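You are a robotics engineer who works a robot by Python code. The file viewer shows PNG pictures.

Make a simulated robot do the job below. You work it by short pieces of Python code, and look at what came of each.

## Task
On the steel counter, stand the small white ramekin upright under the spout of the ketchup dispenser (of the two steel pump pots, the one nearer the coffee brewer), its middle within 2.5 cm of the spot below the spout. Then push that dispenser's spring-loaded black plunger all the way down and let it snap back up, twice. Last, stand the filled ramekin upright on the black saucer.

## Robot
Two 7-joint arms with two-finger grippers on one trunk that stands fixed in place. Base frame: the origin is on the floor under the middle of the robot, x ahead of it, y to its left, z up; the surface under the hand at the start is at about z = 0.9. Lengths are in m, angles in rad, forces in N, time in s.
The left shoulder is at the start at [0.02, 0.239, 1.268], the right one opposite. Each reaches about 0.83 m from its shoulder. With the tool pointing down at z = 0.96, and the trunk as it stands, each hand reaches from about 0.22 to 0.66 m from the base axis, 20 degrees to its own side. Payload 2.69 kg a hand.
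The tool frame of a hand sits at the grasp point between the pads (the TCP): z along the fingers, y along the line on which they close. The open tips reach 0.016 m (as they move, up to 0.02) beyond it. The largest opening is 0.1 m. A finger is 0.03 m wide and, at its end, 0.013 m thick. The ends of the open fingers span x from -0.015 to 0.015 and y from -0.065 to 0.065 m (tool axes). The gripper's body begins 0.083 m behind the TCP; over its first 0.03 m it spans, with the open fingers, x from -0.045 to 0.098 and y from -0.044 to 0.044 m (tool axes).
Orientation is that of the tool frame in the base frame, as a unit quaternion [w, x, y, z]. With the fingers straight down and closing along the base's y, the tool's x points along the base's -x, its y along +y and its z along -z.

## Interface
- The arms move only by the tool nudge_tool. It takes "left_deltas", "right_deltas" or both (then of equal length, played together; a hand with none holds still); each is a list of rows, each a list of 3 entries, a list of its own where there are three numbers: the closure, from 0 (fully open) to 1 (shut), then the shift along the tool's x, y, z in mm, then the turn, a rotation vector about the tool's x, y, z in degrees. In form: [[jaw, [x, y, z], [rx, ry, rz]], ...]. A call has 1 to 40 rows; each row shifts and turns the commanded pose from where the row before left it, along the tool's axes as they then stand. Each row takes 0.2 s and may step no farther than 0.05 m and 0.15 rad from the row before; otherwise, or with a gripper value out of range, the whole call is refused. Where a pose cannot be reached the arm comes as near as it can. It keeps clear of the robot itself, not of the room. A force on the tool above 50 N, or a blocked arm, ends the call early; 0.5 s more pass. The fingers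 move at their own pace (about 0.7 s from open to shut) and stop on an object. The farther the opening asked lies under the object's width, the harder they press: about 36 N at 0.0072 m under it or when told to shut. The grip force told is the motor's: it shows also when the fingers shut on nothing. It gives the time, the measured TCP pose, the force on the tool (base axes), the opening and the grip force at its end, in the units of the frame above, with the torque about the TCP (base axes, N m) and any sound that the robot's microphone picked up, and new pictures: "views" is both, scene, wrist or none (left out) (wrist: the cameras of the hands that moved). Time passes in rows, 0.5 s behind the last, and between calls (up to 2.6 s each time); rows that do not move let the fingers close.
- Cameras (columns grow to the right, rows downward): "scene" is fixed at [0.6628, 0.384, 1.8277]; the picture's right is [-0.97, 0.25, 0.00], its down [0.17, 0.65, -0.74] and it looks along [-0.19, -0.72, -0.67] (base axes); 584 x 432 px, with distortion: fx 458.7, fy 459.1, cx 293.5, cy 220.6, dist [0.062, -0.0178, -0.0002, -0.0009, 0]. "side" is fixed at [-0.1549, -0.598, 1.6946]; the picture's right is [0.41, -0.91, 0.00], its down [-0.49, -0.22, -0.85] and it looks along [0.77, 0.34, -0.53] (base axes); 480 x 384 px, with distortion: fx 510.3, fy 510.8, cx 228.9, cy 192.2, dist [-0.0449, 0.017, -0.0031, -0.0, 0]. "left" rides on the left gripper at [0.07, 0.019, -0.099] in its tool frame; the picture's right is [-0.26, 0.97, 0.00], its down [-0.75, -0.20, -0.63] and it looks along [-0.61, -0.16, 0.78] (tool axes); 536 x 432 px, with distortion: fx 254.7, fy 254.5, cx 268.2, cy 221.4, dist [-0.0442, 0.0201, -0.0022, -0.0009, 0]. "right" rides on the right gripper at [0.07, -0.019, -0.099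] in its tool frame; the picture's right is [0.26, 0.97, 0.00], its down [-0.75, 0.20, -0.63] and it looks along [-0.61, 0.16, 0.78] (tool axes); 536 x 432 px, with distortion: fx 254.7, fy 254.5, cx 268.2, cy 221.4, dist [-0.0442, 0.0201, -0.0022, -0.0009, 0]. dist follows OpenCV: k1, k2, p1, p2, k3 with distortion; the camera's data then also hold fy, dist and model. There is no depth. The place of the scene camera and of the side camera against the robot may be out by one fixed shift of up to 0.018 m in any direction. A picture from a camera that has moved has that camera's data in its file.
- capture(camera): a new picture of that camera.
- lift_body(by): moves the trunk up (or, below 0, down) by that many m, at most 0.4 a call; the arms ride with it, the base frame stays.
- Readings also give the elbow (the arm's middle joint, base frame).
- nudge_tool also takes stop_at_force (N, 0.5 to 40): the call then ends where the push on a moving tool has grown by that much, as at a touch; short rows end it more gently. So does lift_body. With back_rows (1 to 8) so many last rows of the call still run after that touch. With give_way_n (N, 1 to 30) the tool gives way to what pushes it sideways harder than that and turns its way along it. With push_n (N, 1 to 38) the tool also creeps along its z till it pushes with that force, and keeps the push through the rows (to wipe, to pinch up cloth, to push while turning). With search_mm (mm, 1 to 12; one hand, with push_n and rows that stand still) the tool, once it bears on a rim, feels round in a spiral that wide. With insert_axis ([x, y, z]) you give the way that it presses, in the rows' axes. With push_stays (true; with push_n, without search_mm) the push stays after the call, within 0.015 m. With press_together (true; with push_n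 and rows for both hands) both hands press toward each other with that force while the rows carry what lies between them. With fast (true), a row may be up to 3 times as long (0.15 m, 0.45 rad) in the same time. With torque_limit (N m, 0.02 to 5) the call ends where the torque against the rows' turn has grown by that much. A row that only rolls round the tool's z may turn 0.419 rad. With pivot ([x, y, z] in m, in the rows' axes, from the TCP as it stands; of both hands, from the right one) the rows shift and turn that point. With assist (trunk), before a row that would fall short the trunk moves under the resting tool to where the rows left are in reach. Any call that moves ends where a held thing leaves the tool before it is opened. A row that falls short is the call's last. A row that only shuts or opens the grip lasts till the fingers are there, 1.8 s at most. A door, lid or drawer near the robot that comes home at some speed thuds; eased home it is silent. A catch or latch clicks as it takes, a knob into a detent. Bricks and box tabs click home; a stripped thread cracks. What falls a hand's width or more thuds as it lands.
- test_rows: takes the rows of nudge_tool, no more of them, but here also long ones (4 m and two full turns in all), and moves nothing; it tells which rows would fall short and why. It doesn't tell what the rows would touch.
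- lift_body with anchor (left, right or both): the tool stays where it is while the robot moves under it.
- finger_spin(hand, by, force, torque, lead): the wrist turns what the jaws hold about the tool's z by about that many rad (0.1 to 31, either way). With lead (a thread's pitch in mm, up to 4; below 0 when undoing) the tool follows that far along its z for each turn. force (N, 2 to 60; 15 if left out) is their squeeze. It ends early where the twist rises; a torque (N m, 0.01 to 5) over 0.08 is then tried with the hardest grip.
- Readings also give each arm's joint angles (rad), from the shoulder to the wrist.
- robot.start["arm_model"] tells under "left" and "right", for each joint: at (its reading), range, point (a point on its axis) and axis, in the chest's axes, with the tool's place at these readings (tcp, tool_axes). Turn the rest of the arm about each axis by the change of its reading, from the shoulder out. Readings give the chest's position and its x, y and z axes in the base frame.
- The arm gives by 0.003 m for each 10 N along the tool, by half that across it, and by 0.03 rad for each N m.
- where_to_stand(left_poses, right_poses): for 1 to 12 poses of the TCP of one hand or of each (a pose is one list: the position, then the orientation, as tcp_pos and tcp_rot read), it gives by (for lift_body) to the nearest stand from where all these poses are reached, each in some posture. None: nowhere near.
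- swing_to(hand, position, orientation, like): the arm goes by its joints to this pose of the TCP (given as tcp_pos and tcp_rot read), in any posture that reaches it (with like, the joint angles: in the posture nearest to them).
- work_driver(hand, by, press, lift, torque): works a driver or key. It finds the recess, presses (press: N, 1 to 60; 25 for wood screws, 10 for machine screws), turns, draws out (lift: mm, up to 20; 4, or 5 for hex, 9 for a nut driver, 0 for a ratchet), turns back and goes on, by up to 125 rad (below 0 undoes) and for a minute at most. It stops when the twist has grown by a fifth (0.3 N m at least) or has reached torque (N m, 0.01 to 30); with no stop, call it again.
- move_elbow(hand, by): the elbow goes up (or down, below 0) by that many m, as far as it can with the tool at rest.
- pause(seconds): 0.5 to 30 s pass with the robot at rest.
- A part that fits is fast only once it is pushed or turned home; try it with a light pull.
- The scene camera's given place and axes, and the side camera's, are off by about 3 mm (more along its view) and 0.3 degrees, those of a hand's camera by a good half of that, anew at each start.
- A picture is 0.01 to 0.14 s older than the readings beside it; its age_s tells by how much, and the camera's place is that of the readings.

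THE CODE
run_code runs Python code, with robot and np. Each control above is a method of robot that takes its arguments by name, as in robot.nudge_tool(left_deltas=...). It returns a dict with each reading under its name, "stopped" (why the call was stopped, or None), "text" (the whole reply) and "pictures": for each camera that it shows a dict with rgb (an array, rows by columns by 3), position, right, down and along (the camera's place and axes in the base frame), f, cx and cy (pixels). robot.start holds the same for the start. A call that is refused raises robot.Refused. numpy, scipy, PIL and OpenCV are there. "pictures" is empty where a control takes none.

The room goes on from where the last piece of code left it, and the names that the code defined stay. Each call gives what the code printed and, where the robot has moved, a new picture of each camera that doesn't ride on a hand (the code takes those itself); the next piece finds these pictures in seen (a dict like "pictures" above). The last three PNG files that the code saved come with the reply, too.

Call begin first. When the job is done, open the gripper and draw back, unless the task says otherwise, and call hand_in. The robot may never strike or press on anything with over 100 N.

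Request:
begin()

```text
The code runs in /workdir/runs/start0.
t: 0.0
left_tcp_pos: [0.4307, -0.0536, 1.3943]
left_tcp_rot: [-0.001, -0.001, 1.0, 0.0]
left_wrist_force: [0.2, -0.1, 0.0]
left_torque: [0.02, 0.0, 0.01]
left_opening: 0.1
left_grip_force: 0.1
left_joint angles: [2.658, -0.276, 0.702, 0.86, -0.131, -1.73, 0.717]
left_elbow: [0.1795, 0.1342, 1.5275]
right_tcp_pos: [0.358, -0.4751, 1.4629]
right_tcp_rot: [0.0, 0.0, 1.0, 0.001]
right_wrist_force: [-0.2, -0.3, 0.6]
right_torque: [0.05, 0.02, -0.01]
right_opening: 0.1
right_grip_force: 0.0
right_joint angles: [2.887, 0.079, -0.792, 1.089, 0.145, -1.805, -0.754]
right_elbow: [0.1206, -0.2834, 1.5711]
trunk travel left (down, up): [-0.495, 0.195]
chest position: [0.0207, -0.0011, 1.2671]
chest axes: [[0.9999, 0.0004, -0.0172], [-0.0004, 1.0, 0.0001], [0.0172, -0.0001, 0.9999]]
at 0 s; pictures: scene, side
```

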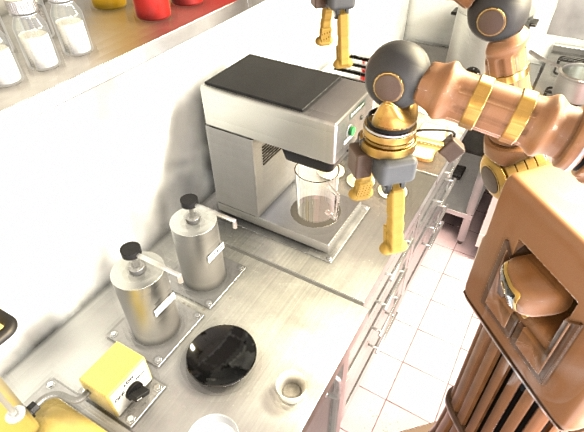

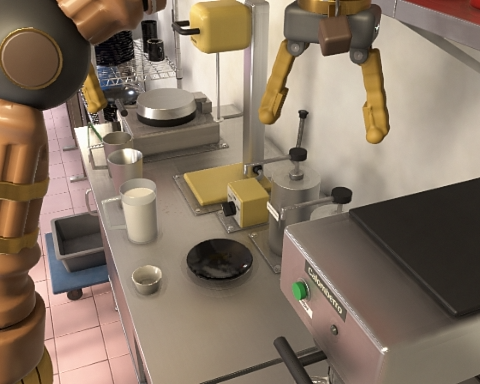

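```python
from PIL import Image
import cv2
print(robot.start.keys())
print(robot.start['arm_model'])
P={}
for c in ['scene','side','left','right']:
    r=robot.capture(camera=c)
    P[c]=r['pictures'][c]
    print(c,{k:v for k,v in P[c].items() if k!='rgb'})
def save(p,name,s=2,box=None):
    im=Image.fromarray(p['rgb'] if isinstance(p,dict) else p)
    if box: im=im.crop(box)
    im=im.resize((int(im.width*s),int(im.height*s)),Image.LANCZOS); im.save(name)
save(P['scene'],'scene.png',3,(60,150,400,432))
save(P['left'],'left.png',2)
save(P['side'],'side.png',3,(100,100,400,340))
```

```text
dict_keys(['stopped', 'text', 't', 'left_tcp_pos', 'left_tcp_rot', 'left_wrist_force', 'left_torque', 'left_opening', 'left_grip_force', 'left_joint angles', 'left_elbow', 'right_tcp_pos', 'right_tcp_rot', 'right_wrist_force', 'right_torque', 'right_opening', 'right_grip_force', 'right_joint angles', 'right_elbow', 'trunk travel left (down, up)', 'chest position', 'chest axes', 'pictures', 'arm_model'])
{'left': {'at': [2.65761, -0.27506, 0.70197, 0.86045, -0.1316, -1.7291, 0.71646], 'range': [[-1.15192, 2.96706], [-0.40143, 2.56563], [-2.56563, 2.56563], [0.03491, 2.51327], [-2.86234, 2.86234], [-2.00713, 2.00713], [-3.00197, 3.00197]], 'point': [[-0.0018, 0.1699, 0.0004], [-0.0018, 0.2389, 0.0004], [0.04, 0.2126, 0.0835], [0.1556, 0.133, 0.2627], [0.2241, 0.0772, 0.3089], [0.3738, -0.054, 0.3456], [0.3757, -0.0539, 0.2906]], 'axis': [[0.0, -1.0, 0.0001], [-0.893, 0.0, 0.45], [-0.4331, 0.2715, -0.8595], [0.6699, 0.7349, -0.1054], [-0.7396, 0.6482, -0.1813], [-0.6556, -0.7547, -0.0238], [-0.0338, -0.0022, 0.9994]], 'slides': [False, False, False, False, False, False, False], 'tcp': [0.3807, -0.0536, 0.1407], 'tool_axes': [[-0.9994, -0.0009, -0.0338], [-0.001, 1.0, 0.0022], [0.0338, 0.0022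, -0.9994]]}, 'right': {'at': [2.88643, 0.07837, -0.79238, 1.08839, 0.14486, -1.80397, -0.75398], 'range': [[-1.15192, 2.96706], [-0.40143, 2.56563], [-2.56563, 2.56563], [0.03491, 2.51327], [-2.86234, 2.86234], [-2.00713, 2.00713], [-3.00197, 3.00197]], 'point': [[-0.0018, -0.1697, 0.0004], [-0.0018, -0.2387, 0.0004], [0.0209, -0.2463, 0.0941], [0.0937, -0.2849, 0.3063], [0.1575, -0.3406, 0.359], [0.2996, -0.4751, 0.4106], [0.3015, -0.475, 0.3556]], 'axis': [[0.0, -1.0, 0.0001], [0.9718, 0.0, -0.2357], [0.2349, -0.0781, 0.9689], [0.7049, 0.7001, -0.1145], [0.7019, -0.6651, 0.255], [-0.6827, -0.7303, -0.0253], [0.0353, 0.0017, -0.9994]], 'slides': [False, False, False, False, False, False, False], 'tcp': [0.3068, -0.4748, 0.2057], 'tool_axes': [[-0.9994, -0.0018, -0.0353], [-0.0019, 1.0, 0.0016], [0.0353, 0.0017, -0.9994]]}}
scene {'position': array([0.6628, 0.384 , 1.8277]), 'right': array([-0.968,  0.251,  0.   ]), 'down': array([ 0.1691,  0.652 , -0.7391]), 'along': array([-0.1855, -0.7154, -0.6736]), 'f': 458.7, 'cx': 293.5, 'cy': 220.6, 'fy': 459.1, 'dist': array([ 0.062 , -0.0178, -0.0002, -0.0009,  0.    ]), 'model': 'radial', 'age_s': 0.021}
side {'position': array([-0.1549, -0.598 ,  1.6946]), 'right': array([ 0.4063, -0.9138,  0.    ]), 'down': array([-0.4879, -0.2169, -0.8455]), 'along': array([ 0.7726,  0.3435, -0.5339]), 'f': 510.3, 'cx': 228.9, 'cy': 192.2, 'fy': 510.8, 'dist': array([-0.0449,  0.017 , -0.0031, -0.    ,  0.    ]), 'model': 'radial', 'age_s': 0.023}
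left {'position': array([ 0.3582, -0.0359,  1.4941]), 'right': array([0.2562, 0.9666, 0.0017]), 'down': array([ 0.7513, -0.2002,  0.6288]), 'along': array([ 0.6082, -0.1599, -0.7775]), 'f': 254.7, 'cx': 268.2, 'cy': 221.4, 'fy': 254.5, 'dist': array([-0.0442,  0.0201, -0.0022, -0.0009,  0.    ]), 'model': 'radial', 'age_s': 0.041}
right {'position': array([ 0.2875, -0.4923,  1.5601]), 'right': array([-2.623e-01,  9.650e-01,  5.000e-04]), 'down': array([0.7494, 0.2033, 0.6302]), 'along': array([ 0.6081,  0.1657, -0.7764]), 'f': 254.7, 'cx': 268.2, 'cy': 221.4, 'fy': 254.5, 'dist': array([-0.0442,  0.0201, -0.0022, -0.0009,  0.    ]), 'model': 'radial', 'age_s': 0.028}
at 0 s; pictures: scene.png, left.png, side.png
```

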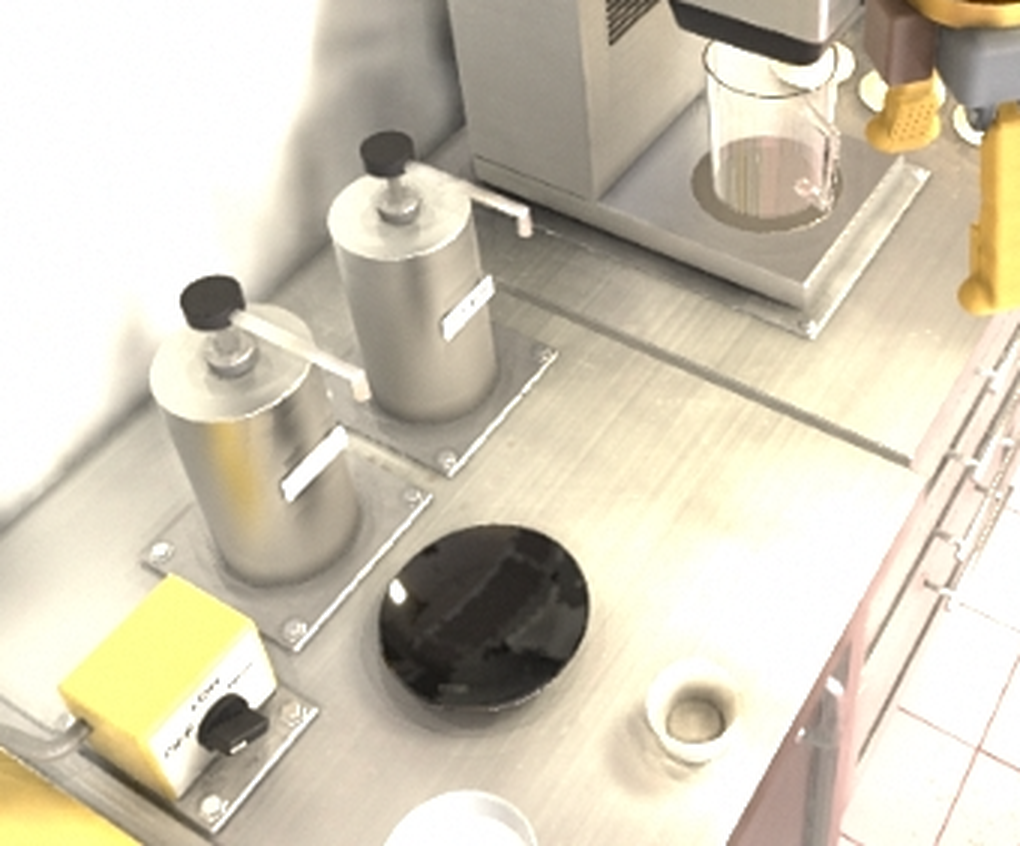

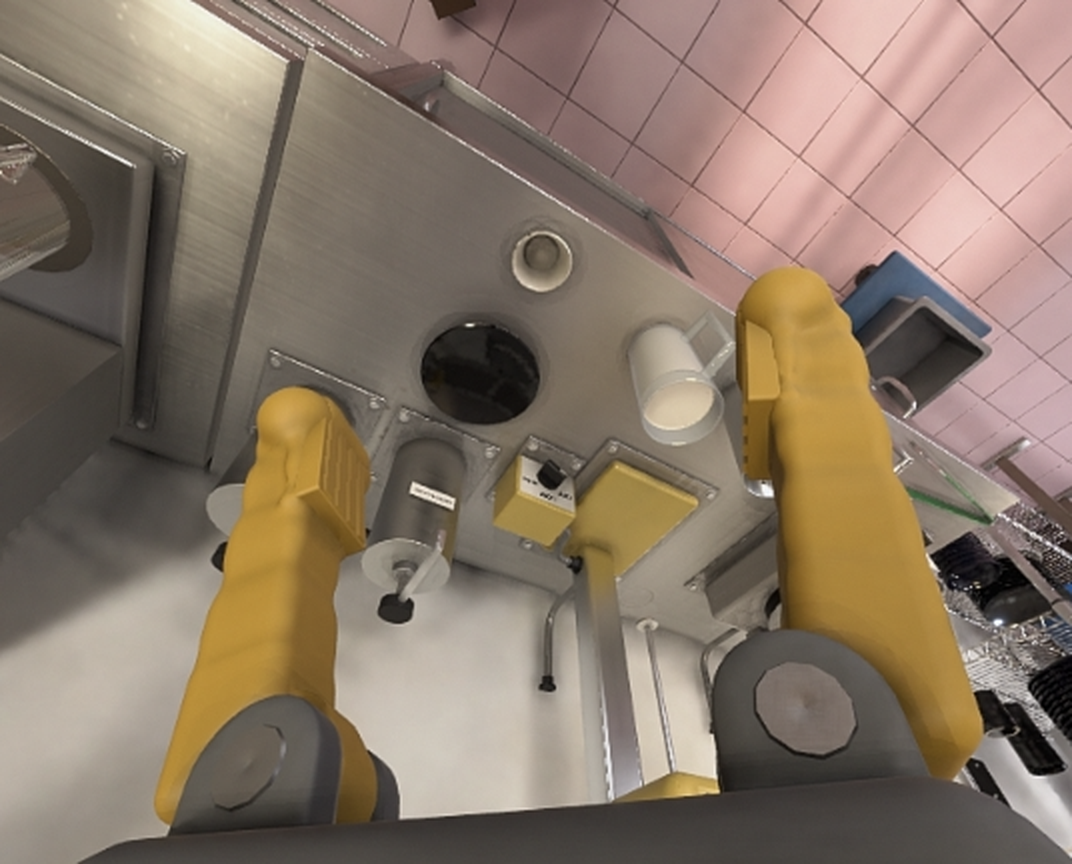

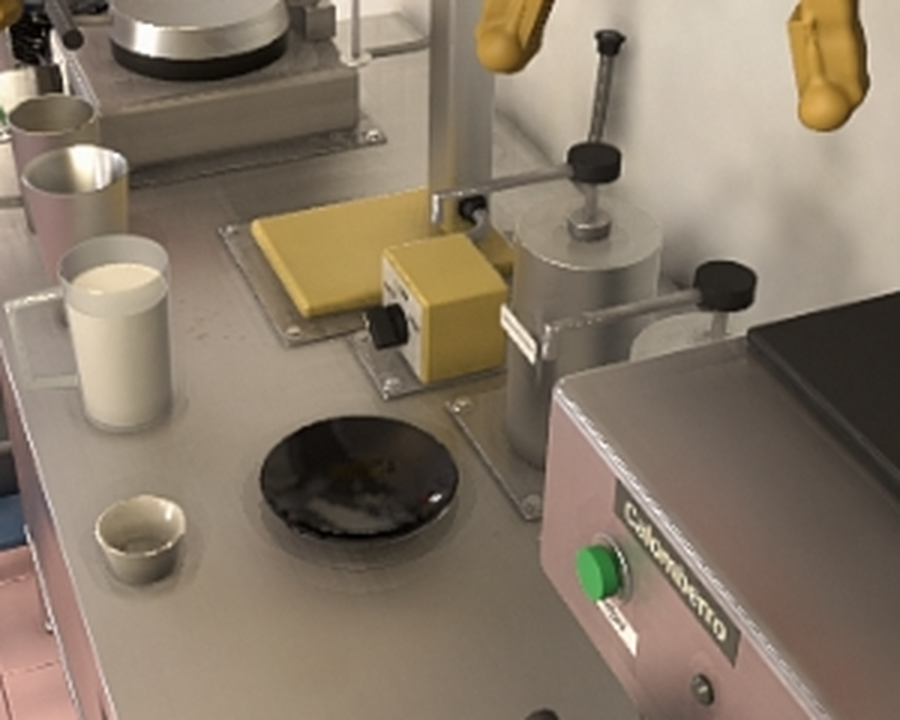

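```python
from scipy.spatial.transform import Rotation as Rot
def K(p): return np.array([[p['f'],0,p['cx']],[0,p['fy'],p['cy']],[0,0,1.]])
def ray(p,u,v):
    n=cv2.undistortPoints(np.array([[[u,v]]],float),K(p),np.array(p['dist'],float))[0,0]
    d=n[0]*p['right']+n[1]*p['down']+p['along']
    return np.array(p['position']),d/np.linalg.norm(d)
def onz(p,u,v,z):
    o,d=ray(p,u,v); return o+d*(z-o[2])/d[2]
def tri(*obs):
    A=np.zeros((3,3));b=np.zeros(3);R=[]
    for p,u,v in obs:
        o,d=ray(p,u,v);M=np.eye(3)-np.outer(d,d);A+=M;b+=M@o;R.append((o,M))
    x=np.linalg.solve(A,b)
    return x.round(4),[round(float(np.linalg.norm(M@(x-o))),4) for o,M in R]
def proj(p,X):
    X=np.atleast_2d(X)-p['position']
    c=np.stack([X@p['right'],X@p['down'],X@p['along']],1)
    return cv2.projectPoints(c,np.zeros(3),np.zeros(3),K(p),np.array(p['dist'],float))[0][:,0]
sc=lambda u,v:(P['scene'],60+(u+.5)/3-.5,150+(v+.5)/3-.5)
sd=lambda u,v:(P['side'],100+(u+.5)/3-.5,100+(v+.5)/3-.5)
lf=lambda u,v:(P['left'],(u+.5)/2-.5,(v+.5)/2-.5)
print('ramekin rim',tri(sc(694,708),sd(141,523),lf(542,262)))
print('saucer',tri(sc(484,616),sd(360,477),lf(481,372)))
print('plunger K',tri(sc(387,148),sd(725,274)))
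print('plunger M',tri(sc(212,296),sd(595,154),lf(396,612)))
print('spout K tip',tri(sc(526,235),sd(548,360)))
print('spout M tip',tri(sc(362,398),sd(437,222)))
print('spout K top',tri(sc(526,211),sd(548,326)))
print('plate M screw',tri(sc(293,630),sd(461,405),lf(491,451)))
print('plate M screw2',tri(sc(413,496),sd(531,505),lf(404,413)))
print('plate K screw',tri(sc(448,460),lf(375,402)), tri(sc(545,354),lf(276,361)))
print('brewer screw',tri(sc(806,325),lf(170,157)))
```

```text
ramekin rim (array([ 0.5508, -0.0797,  0.9363]), [0.0038, 0.0053, 0.0019])
saucer (array([ 0.6799, -0.1968,  0.9188]), [0.0025, 0.008, 0.0058])
plunger K (array([ 0.6936, -0.4549,  1.1663]), [0.0055, 0.0055])
plunger M (array([ 0.8195, -0.3273,  1.1645]), [0.0043, 0.0067, 0.0025])
spout K tip (array([ 0.6046, -0.3678,  1.1327]), [0.004, 0.004])
spout M tip (array([ 0.7324, -0.2391,  1.1349]), [0.0041, 0.0041])
spout K top (array([ 0.6032, -0.3661,  1.1585]), [0.0047, 0.0047])
plate M screw (array([ 0.8183, -0.2293,  0.9061]), [0.0023, 0.0054, 0.0031])
plate M screw2 (array([ 0.7205, -0.3272,  0.9057]), [0.0018, 0.0053, 0.0036])
plate K screw (array([ 0.6886, -0.3563,  0.9043]), [0.001, 0.001]) (array([ 0.5919, -0.4497,  0.9088]), [0.0025, 0.0025])
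brewer screw (array([ 0.3532, -0.4288,  0.901 ]), [0.0003, 0.0003])
at 0 s; pictures: none, as the robot has not moved
```

```python
save(P['right'],'right.png',2)
save(P['scene'],'scene.png',3,(170,30,480,290))
save(P['side'],'side.png',2)
```

```text
at 0 s; pictures: right.png, scene.png, side.png
```

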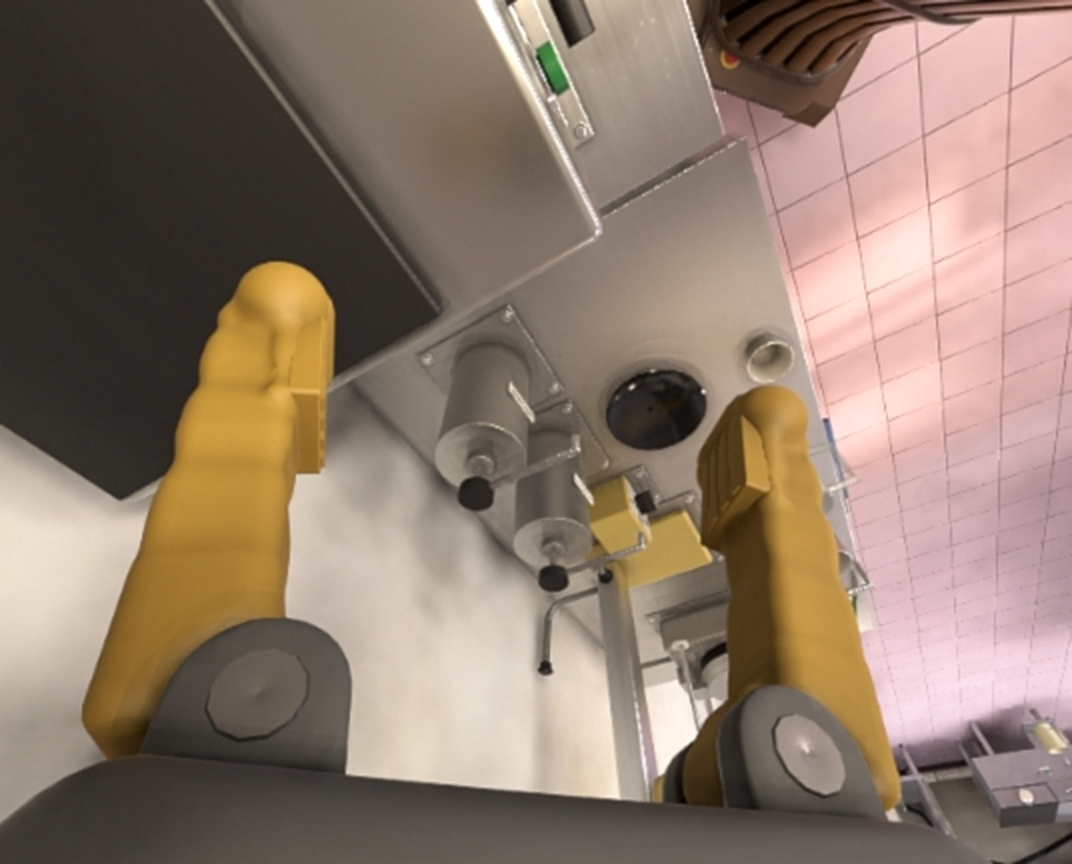

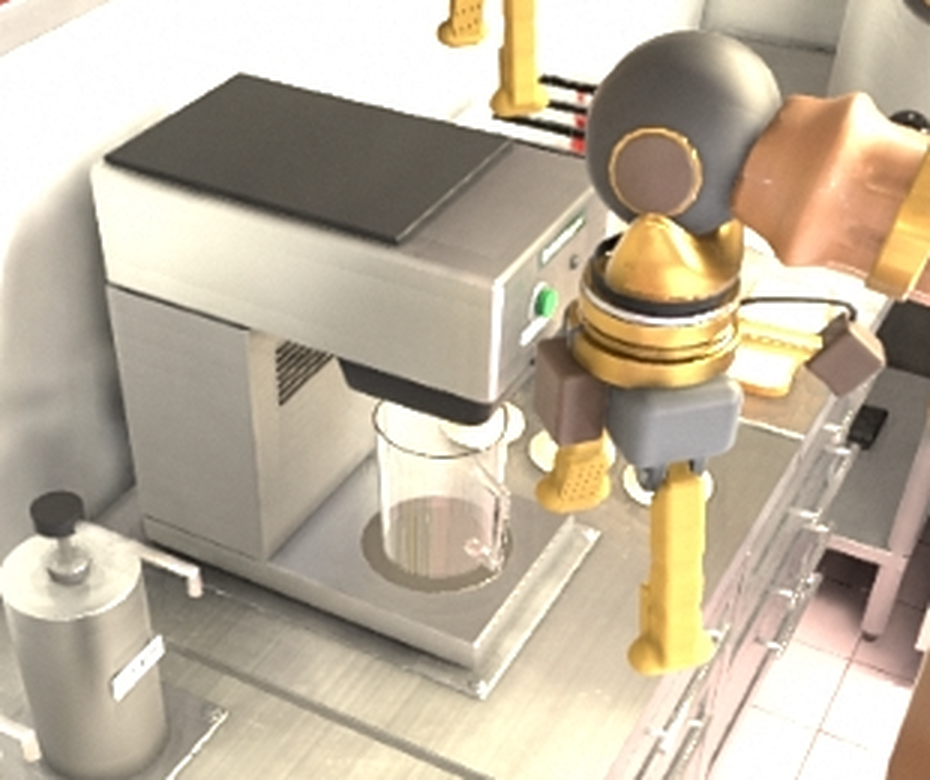

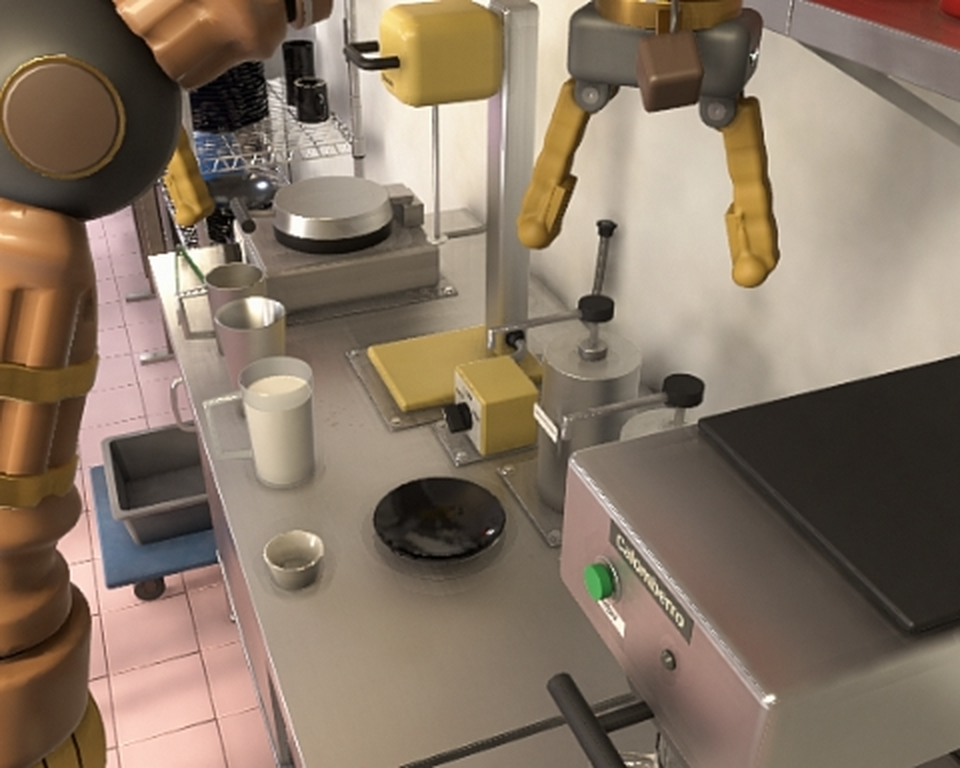

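```python
sc2=lambda u,v:(P['scene'],170+(u+.5)/3-.5,30+(v+.5)/3-.5)
sd2=lambda u,v:(P['side'],(u+.5)/2-.5,(v+.5)/2-.5)
rt=lambda u,v:(P['right'],(u+.5)/2-.5,(v+.5)/2-.5)
print('brewer top front corner near',tri(sc2(497,281),sd2(574,456),rt(599,234)))
print('black corner',tri(sc2(398,240),sd2(699,420),rt(441,311)))
print('black corner back',tri(sc2(106,158),rt(120,498)))
print('black corner far front',tri(sc2(512,141),sd2(912,630)))
print('top front corner far',onz(*sd2(768,700),1.33))
print('green',tri(sc2(546,301),sd2(597,581),rt(552,68)))
print('handle tip', tri(sd2(560,680),rt(580,38)))
print('plunger K',tri(sc(387,148),sd(725,274),rt(476,494)))
print('spout K tip',tri(sc(526,235),sd(548,360),rt(576,438)))
print('spout K top',tri(sc(526,211),sd(548,326),rt(577,452)))
print('ramekin',tri(sc(694,708),sd(141,523),lf(542,262),rt(770,359)))
print('ramekin',tri(lf(542,262),rt(770,359)))
print('saucer',tri(lf(481,372),rt(656,409)))
print('counter edge',onz(*rt(745,140),.9),onz(*rt(800,370),.9),onz(*lf(310,47),.9),onz(*lf(735,312),.9))
print('milk',tri(lf(682,408),sd2(276,376)))
print('shelf', ray(*sd2(790,20)))
```

```text
brewer top front corner near (array([ 0.353 , -0.448 ,  1.3098]), [0.0006, 0.0044, 0.0042])
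black corner (array([ 0.41  , -0.5138,  1.3167]), [0.0017, 0.0057, 0.0043])
black corner back (array([ 0.6052, -0.7075,  1.3127]), [0.0007, 0.0007])
black corner far front (array([ 0.2724, -0.6582,  1.3132]), [0.0031, 0.0031])
top front corner far [ 0.18549724 -0.59994908  1.33      ]
green (array([ 0.298, -0.485,  1.263]), [0.0006, 0.0037, 0.0032])
handle tip (array([ 0.2822, -0.4712,  1.1863]), [0.0037, 0.0037])
plunger K (array([ 0.6913, -0.4545,  1.1644]), [0.003, 0.0082, 0.0057])
spout K tip (array([ 0.6041, -0.3657,  1.1337]), [0.003, 0.0054, 0.0029])
spout K top (array([ 0.6028, -0.3651,  1.1589]), [0.0041, 0.0054, 0.0015])
ramekin (array([ 0.5494, -0.0802,  0.9348]), [0.003, 0.0068, 0.0005, 0.0047])
ramekin (array([ 0.5481, -0.0798,  0.9314]), [0.0022, 0.0022])
saucer (array([ 0.6764, -0.195 ,  0.9161]), [0.0011, 0.0011])
counter edge [ 0.31382019 -0.23902914  0.9       ] [ 0.56315077 -0.00478529  0.9       ] [ 0.31047715 -0.24049673  0.9       ] [0.68280899 0.1355782  0.9       ]
milk (array([0.7115, 0.0337, 1.0411]), [0.0055, 0.0055])
shelf (array([-0.1549, -0.598 ,  1.6946]), array([ 0.97212827,  0.10989039, -0.20710079]))
at 0 s; pictures: none, as the robot has not moved
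```

```python
print(tri(sc2(462,32),sd2(752,268)), tri(sc2(518,102),sd2(535,232)))
print(tri(sc2(572,490),lf(297,420)), tri(sc2(668,657),lf(786,312)))
AM=robot.start['arm_model']
def fk(side,q,chest=None,axes=None):
    m=AM[side]; T=np.eye(4); pts=[]
    for i in range(7):
        p=np.array(m['point'][i]);a=np.array(m['axis'][i]);a=a/np.linalg.norm(a)
        pts.append((T@np.r_[p,1])[:3])
        R=Rot.from_rotvec(a*(q[i]-m['at'][i])).as_matrix()
        D=np.eye(4);D[:3,:3]=R;D[:3,3]=p-R@p
        T=T@D
    pts.append((T@np.r_[m['tcp'],1])[:3])
    Rt=T[:3,:3]@np.array(m['tool_axes']).T
    C=np.array(axes).T
    return np.array(pts)@C.T+chest, C@Rt
s=robot.start
for side in ['left','right']:
    pts,R=fk(side,s[side+'_joint angles'],np.array(s['chest position']),s['chest axes'])
    print(pts.round(4),R.round(3),s[side+'_tcp_pos'],s[side+'_elbow'])
r=robot.pause(seconds=0.5);print(r['text'])
```

```text
(array([ 0.3589, -0.5402,  1.4552]), [0.0021, 0.0021]) (array([ 0.3588, -0.4176,  1.4555]), [0.0003, 0.0003])
(array([ 0.4234, -0.1245,  1.3798]), [0.0018, 0.0018]) (array([0.4241, 0.0046, 1.3852]), [0.0042, 0.0042])
[[ 0.0188  0.1688  1.2675]
 [ 0.0188  0.2378  1.2676]
 [ 0.062   0.2114  1.3499]
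 [ 0.1806  0.1316  1.5271]
 [ 0.2499  0.0758  1.5721]
 [ 0.4001 -0.0554  1.6063]
 [ 0.4011 -0.0553  1.5512]
 [ 0.4034 -0.0548  1.4013]] [[-1.    -0.001  0.016]
 [-0.001  1.     0.003]
 [-0.016  0.003 -1.   ]] [0.4307, -0.0536, 1.3943] [0.1795, 0.1342, 1.5275]
[[ 0.019  -0.1708  1.2675]
 [ 0.019  -0.2398  1.2675]
 [ 0.0433 -0.2475  1.3608]
 [ 0.1196 -0.2862  1.5718]
 [ 0.1843 -0.3419  1.6233]
 [ 0.3274 -0.4764  1.6723]
 [ 0.3283 -0.4762  1.6173]
 [ 0.3309 -0.4757  1.4673]] [[-1.    -0.002  0.018]
 [-0.002  1.     0.004]
 [-0.018  0.004 -1.   ]] [0.358, -0.4751, 1.4629] [0.1206, -0.2834, 1.5711]
t: 0.5
left_tcp_pos: [0.4307, -0.0532, 1.3938]
left_tcp_rot: [-0.002, -0.001, 1.0, 0.001]
left_wrist_force: [-0.1, -0.2, -0.1]
left_mean force: [0.05, 0.23, 0.38]
left_torque: [-0.01, 0.0, -0.01]
left_opening: 0.1
left_grip_force: 0.1
left_joint angles: [2.658, -0.274, 0.702, 0.862, -0.131, -1.73, 0.716]
left_elbow: [0.1795, 0.1342, 1.5275]
right_tcp_pos: [0.3577, -0.4749, 1.4627]
right_tcp_rot: [-0.001, 0.0, 1.0, 0.002]
right_wrist_force: [0.2, -0.3, -0.2]
right_mean force: [0.21, 0.15, 0.25]
right_torque: [0.0, 0.0, 0.0]
right_opening: 0.1
right_grip_force: 0.1
right_joint angles: [2.887, 0.079, -0.792, 1.091, 0.145, -1.805, -0.754]
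right_elbow: [0.1201, -0.2864, 1.5715]
trunk travel left (down, up): [-0.495, 0.195]
chest position: [0.0207, -0.0011, 1.2671]
chest axes: [[0.9998, 0.0004, -0.0174], [-0.0004, 1.0, 0.0001], [0.0174, -0.0001, 0.9998]]
at 1 s; pictures: scene, side
```

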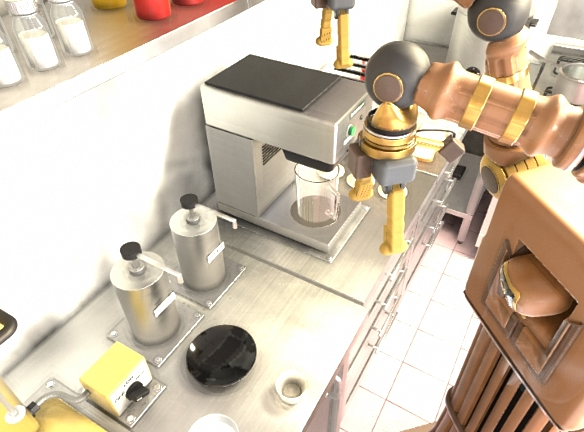

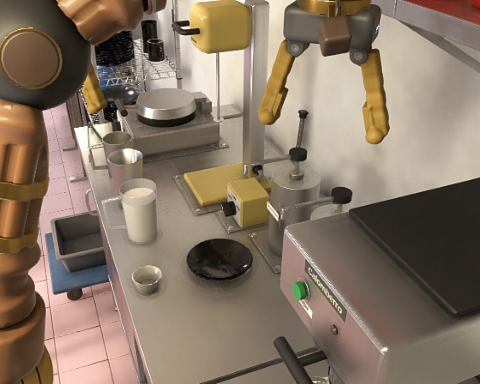

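```python
print(proj(P['scene'],[[0.4001,-0.0554,1.6063],[0.4307,-0.0536,1.599]]))
print(proj(P['side'],[[0.1196,-0.2862,1.5718],[0.147,-0.2862,1.567]]))
S={'r':r}
def q2R(q): return Rot.from_quat([q[1],q[2],q[3],q[0]]).as_matrix()
def R2q(R):
    x,y,z,w=Rot.from_matrix(R).as_quat(); return [float(w),float(x),float(y),float(z)]
def pose(side):
    r=S['r']; return np.array(r[side+'_tcp_pos']),q2R(r[side+'_tcp_rot'])
def toolR(az,tilt,camtop=True,roll=0):
    # az: heading of fingers (deg), tilt from straight down (deg)
    a=np.radians(az);t=np.radians(tilt);h=np.array([np.cos(a),np.sin(a),0])
    z=h*np.sin(t)-np.array([0,0,1])*np.cos(t)
    x=h*np.cos(t)+np.array([0,0,1])*np.sin(t)
    if not camtop:x=-x
    R=np.stack([x,np.cross(z,x),z],1)
    return R@Rot.from_rotvec([0,0,np.radians(roll)]).as_matrix()
def rows_to(p0,R0,p1,R1,jaw,step=0.03,rstep=0.1,n=None,ease=False):
    p1=np.array(p1,float)
    rv=Rot.from_matrix(R0.T@R1).as_rotvec()
    if n is None: n=max(1,int(np.ceil(max(np.linalg.norm(p1-p0)/step,np.linalg.norm(rv)/rstep))))
    ts=np.linspace(0,1,n+1)
    if ease: ts=(1-np.cos(np.pi*ts))/2
    rows=[];R=R0
    for i in range(n):
        dt=ts[i+1]-ts[i]
        rows.append([jaw,[float(v) for v in R.T@(p1-p0)*dt*1000],[float(v) for v in np.degrees(rv*dt)]])
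        R=R@Rot.from_rotvec(rv*dt).as_matrix()
    return rows
def show(r,side):
    print('t',r['t'],'stopped',r['stopped'],side,'pos',r[side+'_tcp_pos'],'rot',r[side+'_tcp_rot'],'F',r[side+'_wrist_force'],'open',r[side+'_opening'],'grip',r[side+'_grip_force'],'q',r[side+'_joint angles'],'elbow',r[side+'_elbow'],'chest',r['chest position'])
def go(side,p1,R1=None,jaw=0,step=0.03,rstep=0.1,n=None,ease=False,**kw):
    p0,R0=pose(side)
    if R1 is None:R1=R0
    rows=rows_to(p0,R0,p1,R1,jaw,step,rstep,n,ease)
    r=robot.nudge_tool(**{side+'_deltas':rows},**kw);S['r']=r;show(r,side);return r
for name,p,R in [('pick',[.548,-.08,.92],toolR(0,45)),('pick',[.548,-.08,.92],toolR(-15,45)),('place',[.604,-.366,.92],toolR(-20,45)),('press',[.691,-.4545,1.165],toolR(-25,45)),('press',[.691,-.4545,1.165],toolR(-20,30)),('press',[.691,-.4545,1.165],toolR(-20,15)),('saucer',[.676,-.195,.93],toolR(-10,45))]:
    print(name,robot.where_to_stand(right_poses=[list(p)+R2q(R)])['text'])
```

```text
[[423.74003816  69.07565844]
 [397.54342772  79.4686463 ]]
[[ 1.04374814 63.22271457]
 [27.74664699 59.01406569]]
pick by: 0.0
pick by: 0.0
place by: 0.0
press by: 0.0
press by: None
press by: None
saucer by: -0.2
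at 1 s; pictures: scene, side
```

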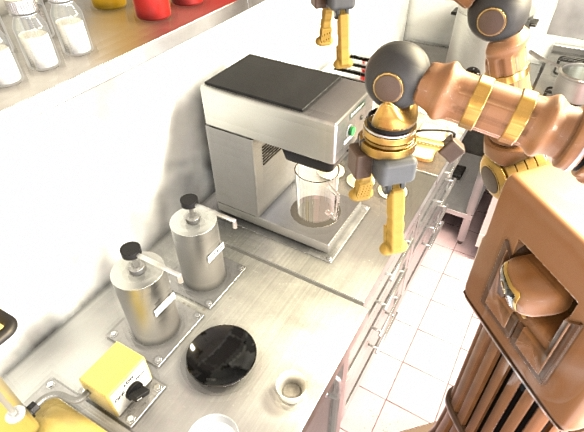

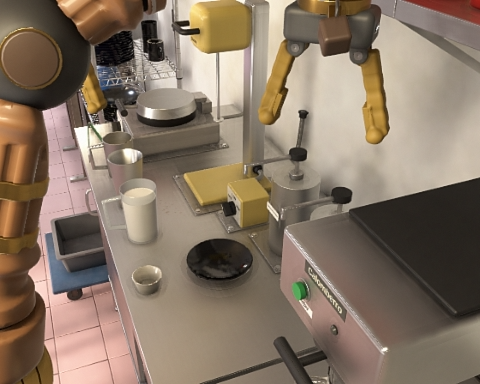

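```python
from scipy.optimize import least_squares
CH0=np.array(s['chest position']);AX0=np.array(s['chest axes'])
RC=Rot.from_rotvec([0,0.0178,0]).as_matrix()
def FK(side,q,dz=0):
    pts,R=fk(side,q,CH0+[0,0,dz],AX0); return pts@RC.T,RC@R
for side in ['left','right']:
    pts,R=FK(side,s[side+'_joint angles']);print(pts[-1],s[side+'_tcp_pos'])
A_=np.array([1,1,0])/2**.5;D_=np.array([1,-1,0])/2**.5
def ad(p): p=np.atleast_2d(p);return np.stack([p@A_,p@D_,p[:,2]],1)
BOX={'brewer':([-.30,.565,.9],[-.062,.94,1.32]),'handle':([-.25,.47,1.13],[-.10,.57,1.22]),'counter':([-2,.385,0],[2,1,.9]),'potK':([.112,.755,.9],[.222,.865,1.125]),'spoutK':([.16,.68,1.13],[.175,.81,1.165]),'potM':([.29,.755,.9],[.405,.865,1.17]),'spoutM':([.34,.68,1.13],[.356,.81,1.165]),'milk':([.48,.39,.9],[.575,.53,1.07])}
def dbox(X,b):
    lo,hi=map(np.array,b);return np.linalg.norm(np.maximum(0,np.maximum(lo-X,X-hi)),axis=1)
def clear(side,q,dz=0):
    pts,R=FK(side,q,dz)
    segs=[('upper',pts[1],pts[3],.06),('fore',pts[3],pts[5],.06),('wrist',pts[5],pts[7]-R[:,2]*.11,.055),('cam',pts[7]+R@[.075,0,-.1],pts[7]+R@[.075,0,-.13],.028)]
    out={}
    for n,a,b,rr in segs:
        X=ad(np.linspace(a,b,12))
        for k,bx in BOX.items():
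            d=dbox(X,bx).min()-rr
            if k not in out or d<out[k][0]: out[k]=(round(float(d),3),n)
    return sorted([(v[0],v[1],k) for k,v in out.items()])[:3]
def IK(side,p,R,q0,dz=0,fix=None,w=0.002):
    rg=np.array(AM[side]['range'])
    def f(q):
        pts,Rt=FK(side,q,dz)
        e=np.r_[pts[-1]-p,0.2*Rot.from_matrix(Rt@R.T).as_rotvec(),w*(q-q0)]
        if fix is not None:e=np.r_[e,0.1*(q[fix[0]]-fix[1])]
        return e
    o=least_squares(f,np.clip(q0,rg[:,0]+.031,rg[:,1]-.031),bounds=(rg[:,0]+.03,rg[:,1]-.03))
    return o.x,np.linalg.norm(o.fun[:6])
def family(p,R,dz):
    for q3 in [-2.0,-1.5,-1.0,-.5,0,.5,1.]:
        best=None
        for q0 in [[1.2,.2,q3,1.,0,-.5,0],[1.2,.2,q3,1.,1,-.5,2],[1.2,.2,q3,1.,-1,.5,-2],[2,.2,q3,1.,0,-1,2.4]]:
            q,e=IK('right',np.array(p),R,np.array(q0),dz,(2,q3),w=0.0005)
            if best is None or e<best[1]:best=(q,e)
            if e<0.002:break
        q,e=best
        if e<0.003: print('  ',q.round(2),round(e,4),FK('right',q,dz)[0][3].round(2),clear('right',q,dz))
for name,p,R,dz in [('pick',[.548,-.08,.92],toolR(0,50),-.1),('place',[.604,-.366,.92],toolR(-25,50),-.1),('saucer',[.676,-.195,.93],toolR(-5,50),-.1),('press',[.691,-.4545,1.175],toolR(-25,55),0),('press',[.691,-.4545,1.175],toolR(-25,55),.15),('press',[.691,-.4545,1.175],toolR(-25,60),-.1)]:
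    print(name,dz);family(p,R,dz)
```

```text
[ 0.42832683 -0.05484617  1.3938631 ] [0.4307, -0.0536, 1.3943]
[ 0.35699624 -0.47568093  1.46117939] [0.358, -0.4751, 1.4629]
pick -0.1
   [ 2.13 -0.03  0.5   1.93  0.66  0.85  2.52] 0.0 [ 0.33 -0.22  1.31] [(0.036, 'wrist', 'counter'), (0.126, 'upper', 'handle'), (0.141, 'cam', 'milk')]
   [1.76 0.37 1.   1.93 0.58 1.2  1.96] 0.0 [ 0.35 -0.33  1.2 ] [(0.031, 'upper', 'handle'), (0.036, 'wrist', 'counter'), (0.049, 'upper', 'brewer')]
place -0.1
   [ 2.04 -0.31 -0.5   1.76 -0.15  0.42 -2.28] 0.0 [ 0.33 -0.16  1.28] [(0.036, 'wrist', 'counter'), (0.053, 'cam', 'spoutK'), (0.068, 'cam', 'potK')]
   [ 2.17  0.2   0.    1.76 -2.6  -0.56 -0.38] 0.0 [ 0.32 -0.3   1.32] [(0.036, 'wrist', 'counter'), (0.053, 'cam', 'spoutK'), (0.068, 'cam', 'potK')]
   [2.04 0.67 0.5  1.76 0.65 0.86 2.1 ] 0.0 [ 0.29 -0.43  1.26] [(-0.033, 'fore', 'handle'), (-0.007, 'fore', 'brewer'), (0.036, 'wrist', 'counter')]
   [1.74 0.9  1.   1.76 0.59 1.06 1.77] 0.0 [ 0.26 -0.48  1.18] [(-0.06, 'upper', 'handle'), (-0.022, 'fore', 'brewer'), (0.036, 'wrist', 'counter')]
saucer -0.1
   [ 2.09 -0.16  0.    1.5   0.42  0.3   2.94] 0.0 [ 0.33 -0.19  1.3 ] [(0.046, 'wrist', 'counter'), (0.09, 'cam', 'spoutM'), (0.133, 'cam', 'potM')]
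   [1.99 0.25 0.5  1.5  0.78 0.58 2.05] 0.0 [ 0.34 -0.31  1.27] [(0.046, 'wrist', 'counter'), (0.056, 'upper', 'handle'), (0.078, 'upper', 'brewer')]
   [1.74 0.5  1.   1.5  0.72 0.84 1.63] 0.0 [ 0.33 -0.37  1.19] [(-0.003, 'upper', 'handle'), (0.013, 'upper', 'brewer'), (0.046, 'wrist', 'counter')]
press 0
   [ 1.37 -0.32 -2.    1.37 -0.79  1.04 -0.59] 0.0 [ 0.35 -0.16  1.21] [(0.022, 'wrist', 'spoutK'), (0.062, 'wrist', 'potK'), (0.112, 'fore', 'brewer')]
   [ 1.68 -0.37 -1.5   1.37 -1.01  0.79 -0.84] 0.0 [ 0.35 -0.15  1.29] [(0.022, 'wrist', 'spoutK'), (0.062, 'wrist', 'potK'), (0.112, 'fore', 'brewer')]
   [ 1.99 -0.27 -1.    1.37 -1.19  0.49 -1.09] 0.0 [ 0.34 -0.18  1.38] [(0.022, 'wrist', 'spoutK'), (0.062, 'wrist', 'potK'), (0.112, 'fore', 'brewer')]
   [ 2.23 -0.02 -0.5   1.37 -1.21  0.13 -1.53] 0.0 [ 0.32 -0.25  1.44] [(0.022, 'wrist', 'spoutK'), (0.062, 'wrist', 'potK'), (0.091, 'fore', 'brewer')]
   [ 2.33  0.36 -0.    1.37 -1.87 -0.28 -1.36] 0.0 [ 0.29 -0.35  1.45] [(0.022, 'wrist', 'spoutK'), (0.046, 'fore', 'brewer'), (0.062, 'wrist', 'potK')]
   [2.23 0.69 0.5  1.37 1.12 0.63 1.47] 0.0 [ 0.26 -0.43  1.4 ] [(-0.009, 'fore', 'brewer'), (0.022, 'wrist', 'spoutK'), (0.062, 'wrist', 'potK')]
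   [1.99 0.87 1.   1.37 0.95 0.86 1.27] 0.0 [ 0.26 -0.47  1.34] [(-0.053, 'fore', 'brewer'), (0.022, 'wrist', 'spoutK'), (0.048, 'upper', 'handle')]
press 0.15
   [ 1.09 -0.29 -2.    1.3  -0.55  0.83 -0.61] 0.0 [ 0.33 -0.17  1.28] [(0.022, 'wrist', 'spoutK'), (0.062, 'wrist', 'potK'), (0.112, 'fore', 'brewer')]
   [ 1.38 -0.34 -1.5   1.3  -0.65  0.65 -0.99] 0.0 [ 0.35 -0.16  1.35] [(0.022, 'wrist', 'spoutK'), (0.062, 'wrist', 'potK'), (0.112, 'fore', 'brewer')]
   [ 1.67 -0.25 -1.    1.3  -0.64  0.45 -1.47] 0.0 [ 0.36 -0.18  1.43] [(0.022, 'wrist', 'spoutK'), (0.062, 'wrist', 'potK'), (0.112, 'fore', 'brewer')]
   [ 1.9  -0.01 -0.5   1.3  -0.22  0.29 -2.39] 0.0 [ 0.36 -0.25  1.49] [(0.022, 'wrist', 'spoutK'), (0.062, 'wrist', 'potK'), (0.105, 'fore', 'brewer')]
   [ 1.99  0.34  0.    1.3  -2.63 -0.36 -0.53] 0.0 [ 0.34 -0.35  1.51] [(0.022, 'wrist', 'spoutK'), (0.062, 'wrist', 'potK'), (0.078, 'fore', 'brewer')]
   [1.9  0.65 0.5  1.3  0.67 0.56 1.96] 0.0 [ 0.3  -0.42  1.47] [(0.022, 'wrist', 'spoutK'), (0.037, 'fore', 'brewer'), (0.062, 'wrist', 'potK')]
   [1.67 0.83 1.   1.3  0.62 0.72 1.61] 0.0 [ 0.28 -0.46  1.42] [(-0.002, 'fore', 'brewer'), (0.022, 'wrist', 'spoutK'), (0.062, 'wrist', 'potK')]
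press -0.1
   [ 1.55 -0.32 -2.    1.35 -0.88  1.06 -0.59] 0.0 [ 0.35 -0.16  1.17] [(0.015, 'wrist', 'spoutK'), (0.056, 'wrist', 'potK'), (0.108, 'fore', 'brewer')]
   [ 1.85 -0.37 -1.5   1.35 -1.13  0.8  -0.8 ] 0.0 [ 0.34 -0.15  1.25] [(0.015, 'wrist', 'spoutK'), (0.056, 'wrist', 'potK'), (0.108, 'fore', 'brewer')]
   [ 2.15 -0.28 -1.    1.35 -1.38  0.49 -0.97] 0.0 [ 0.32 -0.18  1.32] [(0.015, 'wrist', 'spoutK'), (0.056, 'wrist', 'potK'), (0.106, 'fore', 'brewer')]
   [ 2.39 -0.02 -0.5   1.35 -1.93  0.12 -0.86] 0.0 [ 0.28 -0.25  1.38] [(0.015, 'wrist', 'spoutK'), (0.056, 'wrist', 'potK'), (0.079, 'fore', 'brewer')]
   [ 2.48  0.34 -0.    1.35 -1.6  -0.32 -1.67] 0.0 [ 0.25 -0.35  1.39] [(0.015, 'wrist', 'spoutK'), (0.026, 'fore', 'brewer'), (0.056, 'wrist', 'potK')]
   [2.39 0.67 0.5  1.35 1.23 0.67 1.33] 0.0 [ 0.24 -0.43  1.34] [(-0.026, 'fore', 'brewer'), (0.015, 'wrist', 'spoutK'), (0.038, 'upper', 'handle')]
   [2.15 0.85 1.   1.35 1.03 0.92 1.17] 0.0 [ 0.24 -0.47  1.28] [(-0.048, 'fore', 'brewer'), (-0.016, 'upper', 'handle'), (0.015, 'wrist', 'spoutK')]
at 1 s; pictures: none, as the robot has not moved
```

```python
def family2(p,R,dz):
    for q3 in [-1.0,-.5,-.25,0,.25,.5]:
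        q,e=IK('right',np.array(p),R,np.array([2.2,.1,q3,1.3,0,-.6,0]),dz,(2,q3),w=0.0005)
        if e<0.003: print('  ',q.round(2),round(e,4),FK('right',q,dz)[0][3].round(2),clear('right',q,dz))
for name,p,R,dz in [('pick',[.548,-.08,.92],toolR(10,30,False),-.1),('place',[.604,-.366,.92],toolR(-20,30,False),-.1),('place',[.604,-.366,.92],toolR(-20,30,False),-.2),('saucer',[.676,-.195,.93],toolR(0,30,False),-.1),('saucer',[.676,-.195,.93],toolR(0,30,False),-.2),('press',[.691,-.4545,1.19],toolR(-18,45,False),0),('press',[.691,-.4545,1.19],toolR(-18,45,False),.1),('press',[.691,-.4545,1.19],toolR(-18,45,False),-.1)]:
    print(name,dz);family2(p,R,dz)
save(P['left'],'l.png',10,(245,105,300,160))
save(P['side'],'s.png',12,(122,255,172,305))
```

```text
pick -0.1
   [ 2.29 -0.22  0.25  1.78 -1.91 -0.13  2.02] 0.0001 [ 0.3  -0.16  1.35] [(0.041, 'cam', 'counter'), (0.139, 'wrist', 'milk'), (0.166, 'upper', 'handle')]
   [ 2.19  0.05  0.5   1.78 -1.82 -0.43  1.69] 0.0 [ 0.32 -0.24  1.33] [(0.041, 'cam', 'counter'), (0.115, 'upper', 'handle'), (0.139, 'wrist', 'milk')]
place -0.1
   [ 2.09 -0.18 -0.5   1.57  1.44 -0.33 -0.96] 0.0 [ 0.33 -0.2   1.3 ] [(0.039, 'fore', 'spoutK'), (0.041, 'cam', 'counter'), (0.064, 'wrist', 'potK')]
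   [ 2.18  0.03 -0.25  1.57  0.69 -0.12 -0.44] 0.0 [ 0.32 -0.26  1.32] [(0.039, 'fore', 'spoutK'), (0.041, 'cam', 'counter'), (0.064, 'wrist', 'potK')]
   [ 2.2   0.26 -0.    1.56 -1.2  -0.21  1.24] 0.0 [ 0.31 -0.32  1.32] [(0.039, 'fore', 'spoutK'), (0.041, 'cam', 'counter'), (0.059, 'fore', 'brewer')]
   [ 2.18  0.48  0.25  1.56 -1.56 -0.44  1.38] 0.0 [ 0.3  -0.38  1.3 ] [(0.014, 'fore', 'brewer'), (0.016, 'upper', 'handle'), (0.039, 'fore', 'spoutK')]
   [ 2.09  0.66  0.5   1.56 -1.73 -0.65  1.35] 0.0 [ 0.28 -0.42  1.27] [(-0.019, 'upper', 'handle'), (-0.015, 'fore', 'brewer'), (0.039, 'fore', 'spoutK')]
place -0.2
   [ 2.31 -0.18 -0.5   1.58  0.96 -0.44 -0.56] 0.0 [ 0.3  -0.2   1.26] [(0.039, 'fore', 'spoutK'), (0.041, 'cam', 'counter'), (0.064, 'wrist', 'potK')]
   [ 2.39  0.03 -0.25  1.58  0.2  -0.3   0.01] 0.0 [ 0.28 -0.26  1.28] [(0.039, 'fore', 'spoutK'), (0.041, 'cam', 'counter'), (0.064, 'wrist', 'potK')]
   [ 2.42  0.26 -0.    1.58 -0.76 -0.37  0.77] 0.0 [ 0.27 -0.32  1.28] [(0.034, 'fore', 'handle'), (0.039, 'fore', 'spoutK'), (0.041, 'cam', 'counter')]
   [ 2.39  0.48  0.25  1.58 -1.23 -0.58  1.06] 0.0 [ 0.26 -0.38  1.26] [(-0.022, 'fore', 'handle'), (0.019, 'fore', 'brewer'), (0.039, 'fore', 'spoutK')]
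   [ 2.31  0.66  0.5   1.58 -1.48 -0.78  1.12] 0.0 [ 0.25 -0.43  1.22] [(-0.06, 'fore', 'handle'), (-0.007, 'fore', 'brewer'), (0.039, 'fore', 'spoutK')]
saucer -0.1
   [ 2.05 -0.26 -0.25  1.24  0.73 -0.36 -0.42] 0.0 [ 0.33 -0.16  1.28] [(0.051, 'cam', 'counter'), (0.091, 'wrist', 'spoutM'), (0.107, 'fore', 'spoutK')]
   [ 2.07 -0.1  -0.    1.24 -0.01 -0.29  0.11] 0.0 [ 0.34 -0.21  1.29] [(0.051, 'cam', 'counter'), (0.091, 'wrist', 'spoutM'), (0.107, 'fore', 'spoutK')]
   [ 2.05  0.07  0.25  1.24 -0.76 -0.36  0.64] 0.0 [ 0.34 -0.25  1.29] [(0.051, 'cam', 'counter'), (0.091, 'wrist', 'spoutM'), (0.097, 'upper', 'handle')]
   [ 1.99  0.22  0.5   1.24 -1.2  -0.51  0.87] 0.0 [ 0.34 -0.3   1.27] [(0.051, 'cam', 'counter'), (0.064, 'upper', 'handle'), (0.088, 'upper', 'brewer')]
saucer -0.2
   [ 2.24 -0.26 -0.25  1.24  0.58 -0.53 -0.28] 0.0 [ 0.3  -0.16  1.23] [(0.051, 'cam', 'counter'), (0.091, 'wrist', 'spoutM'), (0.107, 'fore', 'spoutK')]
   [ 2.26 -0.1   0.    1.24  0.03 -0.48  0.07] 0.0 [ 0.31 -0.21  1.24] [(0.051, 'cam', 'counter'), (0.091, 'wrist', 'spoutM'), (0.107, 'fore', 'spoutK')]
   [ 2.24  0.07  0.25  1.24 -0.53 -0.52  0.44] 0.0 [ 0.31 -0.25  1.24] [(0.051, 'cam', 'counter'), (0.091, 'wrist', 'spoutM'), (0.092, 'upper', 'handle')]
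   [ 2.18  0.22  0.5   1.24 -0.96 -0.64  0.67] 0.0 [ 0.32 -0.3   1.22] [(0.051, 'cam', 'counter'), (0.056, 'upper', 'handle'), (0.091, 'wrist', 'spoutM')]
press 0
   [ 2.04 -0.17 -1.    1.21  1.55 -0.69 -0.85] 0.0 [ 0.34 -0.21  1.39] [(0.037, 'cam', 'spoutK'), (0.071, 'cam', 'potK'), (0.104, 'fore', 'brewer')]
   [ 2.25  0.06 -0.5   1.21  0.87 -0.37 -0.62] 0.0 [ 0.31 -0.27  1.44] [(0.037, 'cam', 'spoutK'), (0.071, 'cam', 'potK'), (0.085, 'fore', 'brewer')]
   [ 2.31  0.22 -0.25  1.21  0.15 -0.28 -0.12] 0.0 [ 0.29 -0.32  1.45] [(0.037, 'cam', 'spoutK'), (0.069, 'fore', 'brewer'), (0.071, 'cam', 'potK')]
   [ 2.34  0.38 -0.    1.21 -0.66 -0.33  0.47] 0.0 [ 0.28 -0.36  1.45] [(0.037, 'cam', 'spoutK'), (0.05, 'fore', 'brewer'), (0.071, 'cam', 'potK')]
   [ 2.31  0.54  0.25  1.21 -1.15 -0.46  0.74] 0.0 [ 0.27 -0.4   1.43] [(0.028, 'fore', 'brewer'), (0.037, 'cam', 'spoutK'), (0.071, 'cam', 'potK')]
   [ 2.25  0.67  0.5   1.21 -1.42 -0.61  0.83] 0.0 [ 0.26 -0.43  1.41] [(0.006, 'fore', 'brewer'), (0.037, 'cam', 'spoutK'), (0.071, 'cam', 'potK')]
press 0.1
   [ 1.85 -0.18 -1.    1.25  1.86 -0.62 -1.07] 0.0 [ 0.36 -0.21  1.44] [(0.037, 'cam', 'spoutK'), (0.071, 'cam', 'potK'), (0.104, 'fore', 'brewer')]
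   [ 2.07  0.06 -0.5   1.25  1.46 -0.28 -1.14] 0.0 [ 0.34 -0.27  1.49] [(0.037, 'cam', 'spoutK'), (0.071, 'cam', 'potK'), (0.1, 'fore', 'brewer')]
   [ 2.14  0.22 -0.25  1.25  0.78 -0.1  -0.71] 0.0 [ 0.33 -0.32  1.51] [(0.037, 'cam', 'spoutK'), (0.071, 'cam', 'potK'), (0.09, 'fore', 'brewer')]
   [ 2.16  0.39 -0.    1.25 -1.11 -0.15  0.94] 0.0 [ 0.31 -0.36  1.5 ] [(0.037, 'cam', 'spoutK'), (0.071, 'cam', 'potK'), (0.076, 'fore', 'brewer')]
   [ 2.14  0.55  0.25  1.25 -1.52 -0.32  1.13] 0.0 [ 0.3  -0.4   1.49] [(0.037, 'cam', 'spoutK'), (0.058, 'fore', 'brewer'), (0.071, 'cam', 'potK')]
   [ 2.07  0.69  0.5   1.25 -1.71 -0.47  1.11] 0.0 [ 0.28 -0.43  1.46] [(0.037, 'cam', 'spoutK'), (0.039, 'fore', 'brewer'), (0.071, 'cam', 'potK')]
press -0.1
   [ 2.18 -0.12 -1.    1.05  1.23 -0.81 -0.59] 0.0 [ 0.32 -0.23  1.33] [(0.037, 'cam', 'spoutK'), (0.071, 'cam', 'potK'), (0.088, 'fore', 'brewer')]
   [ 2.36  0.08 -0.5   1.05  0.52 -0.58 -0.3 ] 0.0 [ 0.29 -0.28  1.37] [(0.037, 'cam', 'spoutK'), (0.062, 'fore', 'brewer'), (0.071, 'cam', 'potK')]
   [ 2.42  0.21 -0.25  1.05  0.04 -0.54 -0.03] 0.0 [ 0.27 -0.31  1.38] [(0.037, 'cam', 'spoutK'), (0.044, 'fore', 'brewer'), (0.071, 'cam', 'potK')]
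   [ 2.43  0.35 -0.    1.05 -0.45 -0.57  0.25] 0.0 [ 0.26 -0.35  1.37] [(0.023, 'fore', 'brewer'), (0.037, 'cam', 'spoutK'), (0.071, 'cam', 'potK')]
   [ 2.42  0.48  0.25  1.05 -0.85 -0.66  0.45] 0.0 [ 0.26 -0.38  1.36] [(0.0, 'fore', 'brewer'), (0.037, 'cam', 'spoutK'), (0.063, 'upper', 'handle')]
   [ 2.36  0.6   0.5   1.05 -1.15 -0.77  0.56] 0.0 [ 0.25 -0.41  1.34] [(-0.02, 'fore', 'brewer'), (0.037, 'cam', 'spoutK'), (0.043, 'upper', 'handle')]
at 1 s; pictures: l.png, s.png
```

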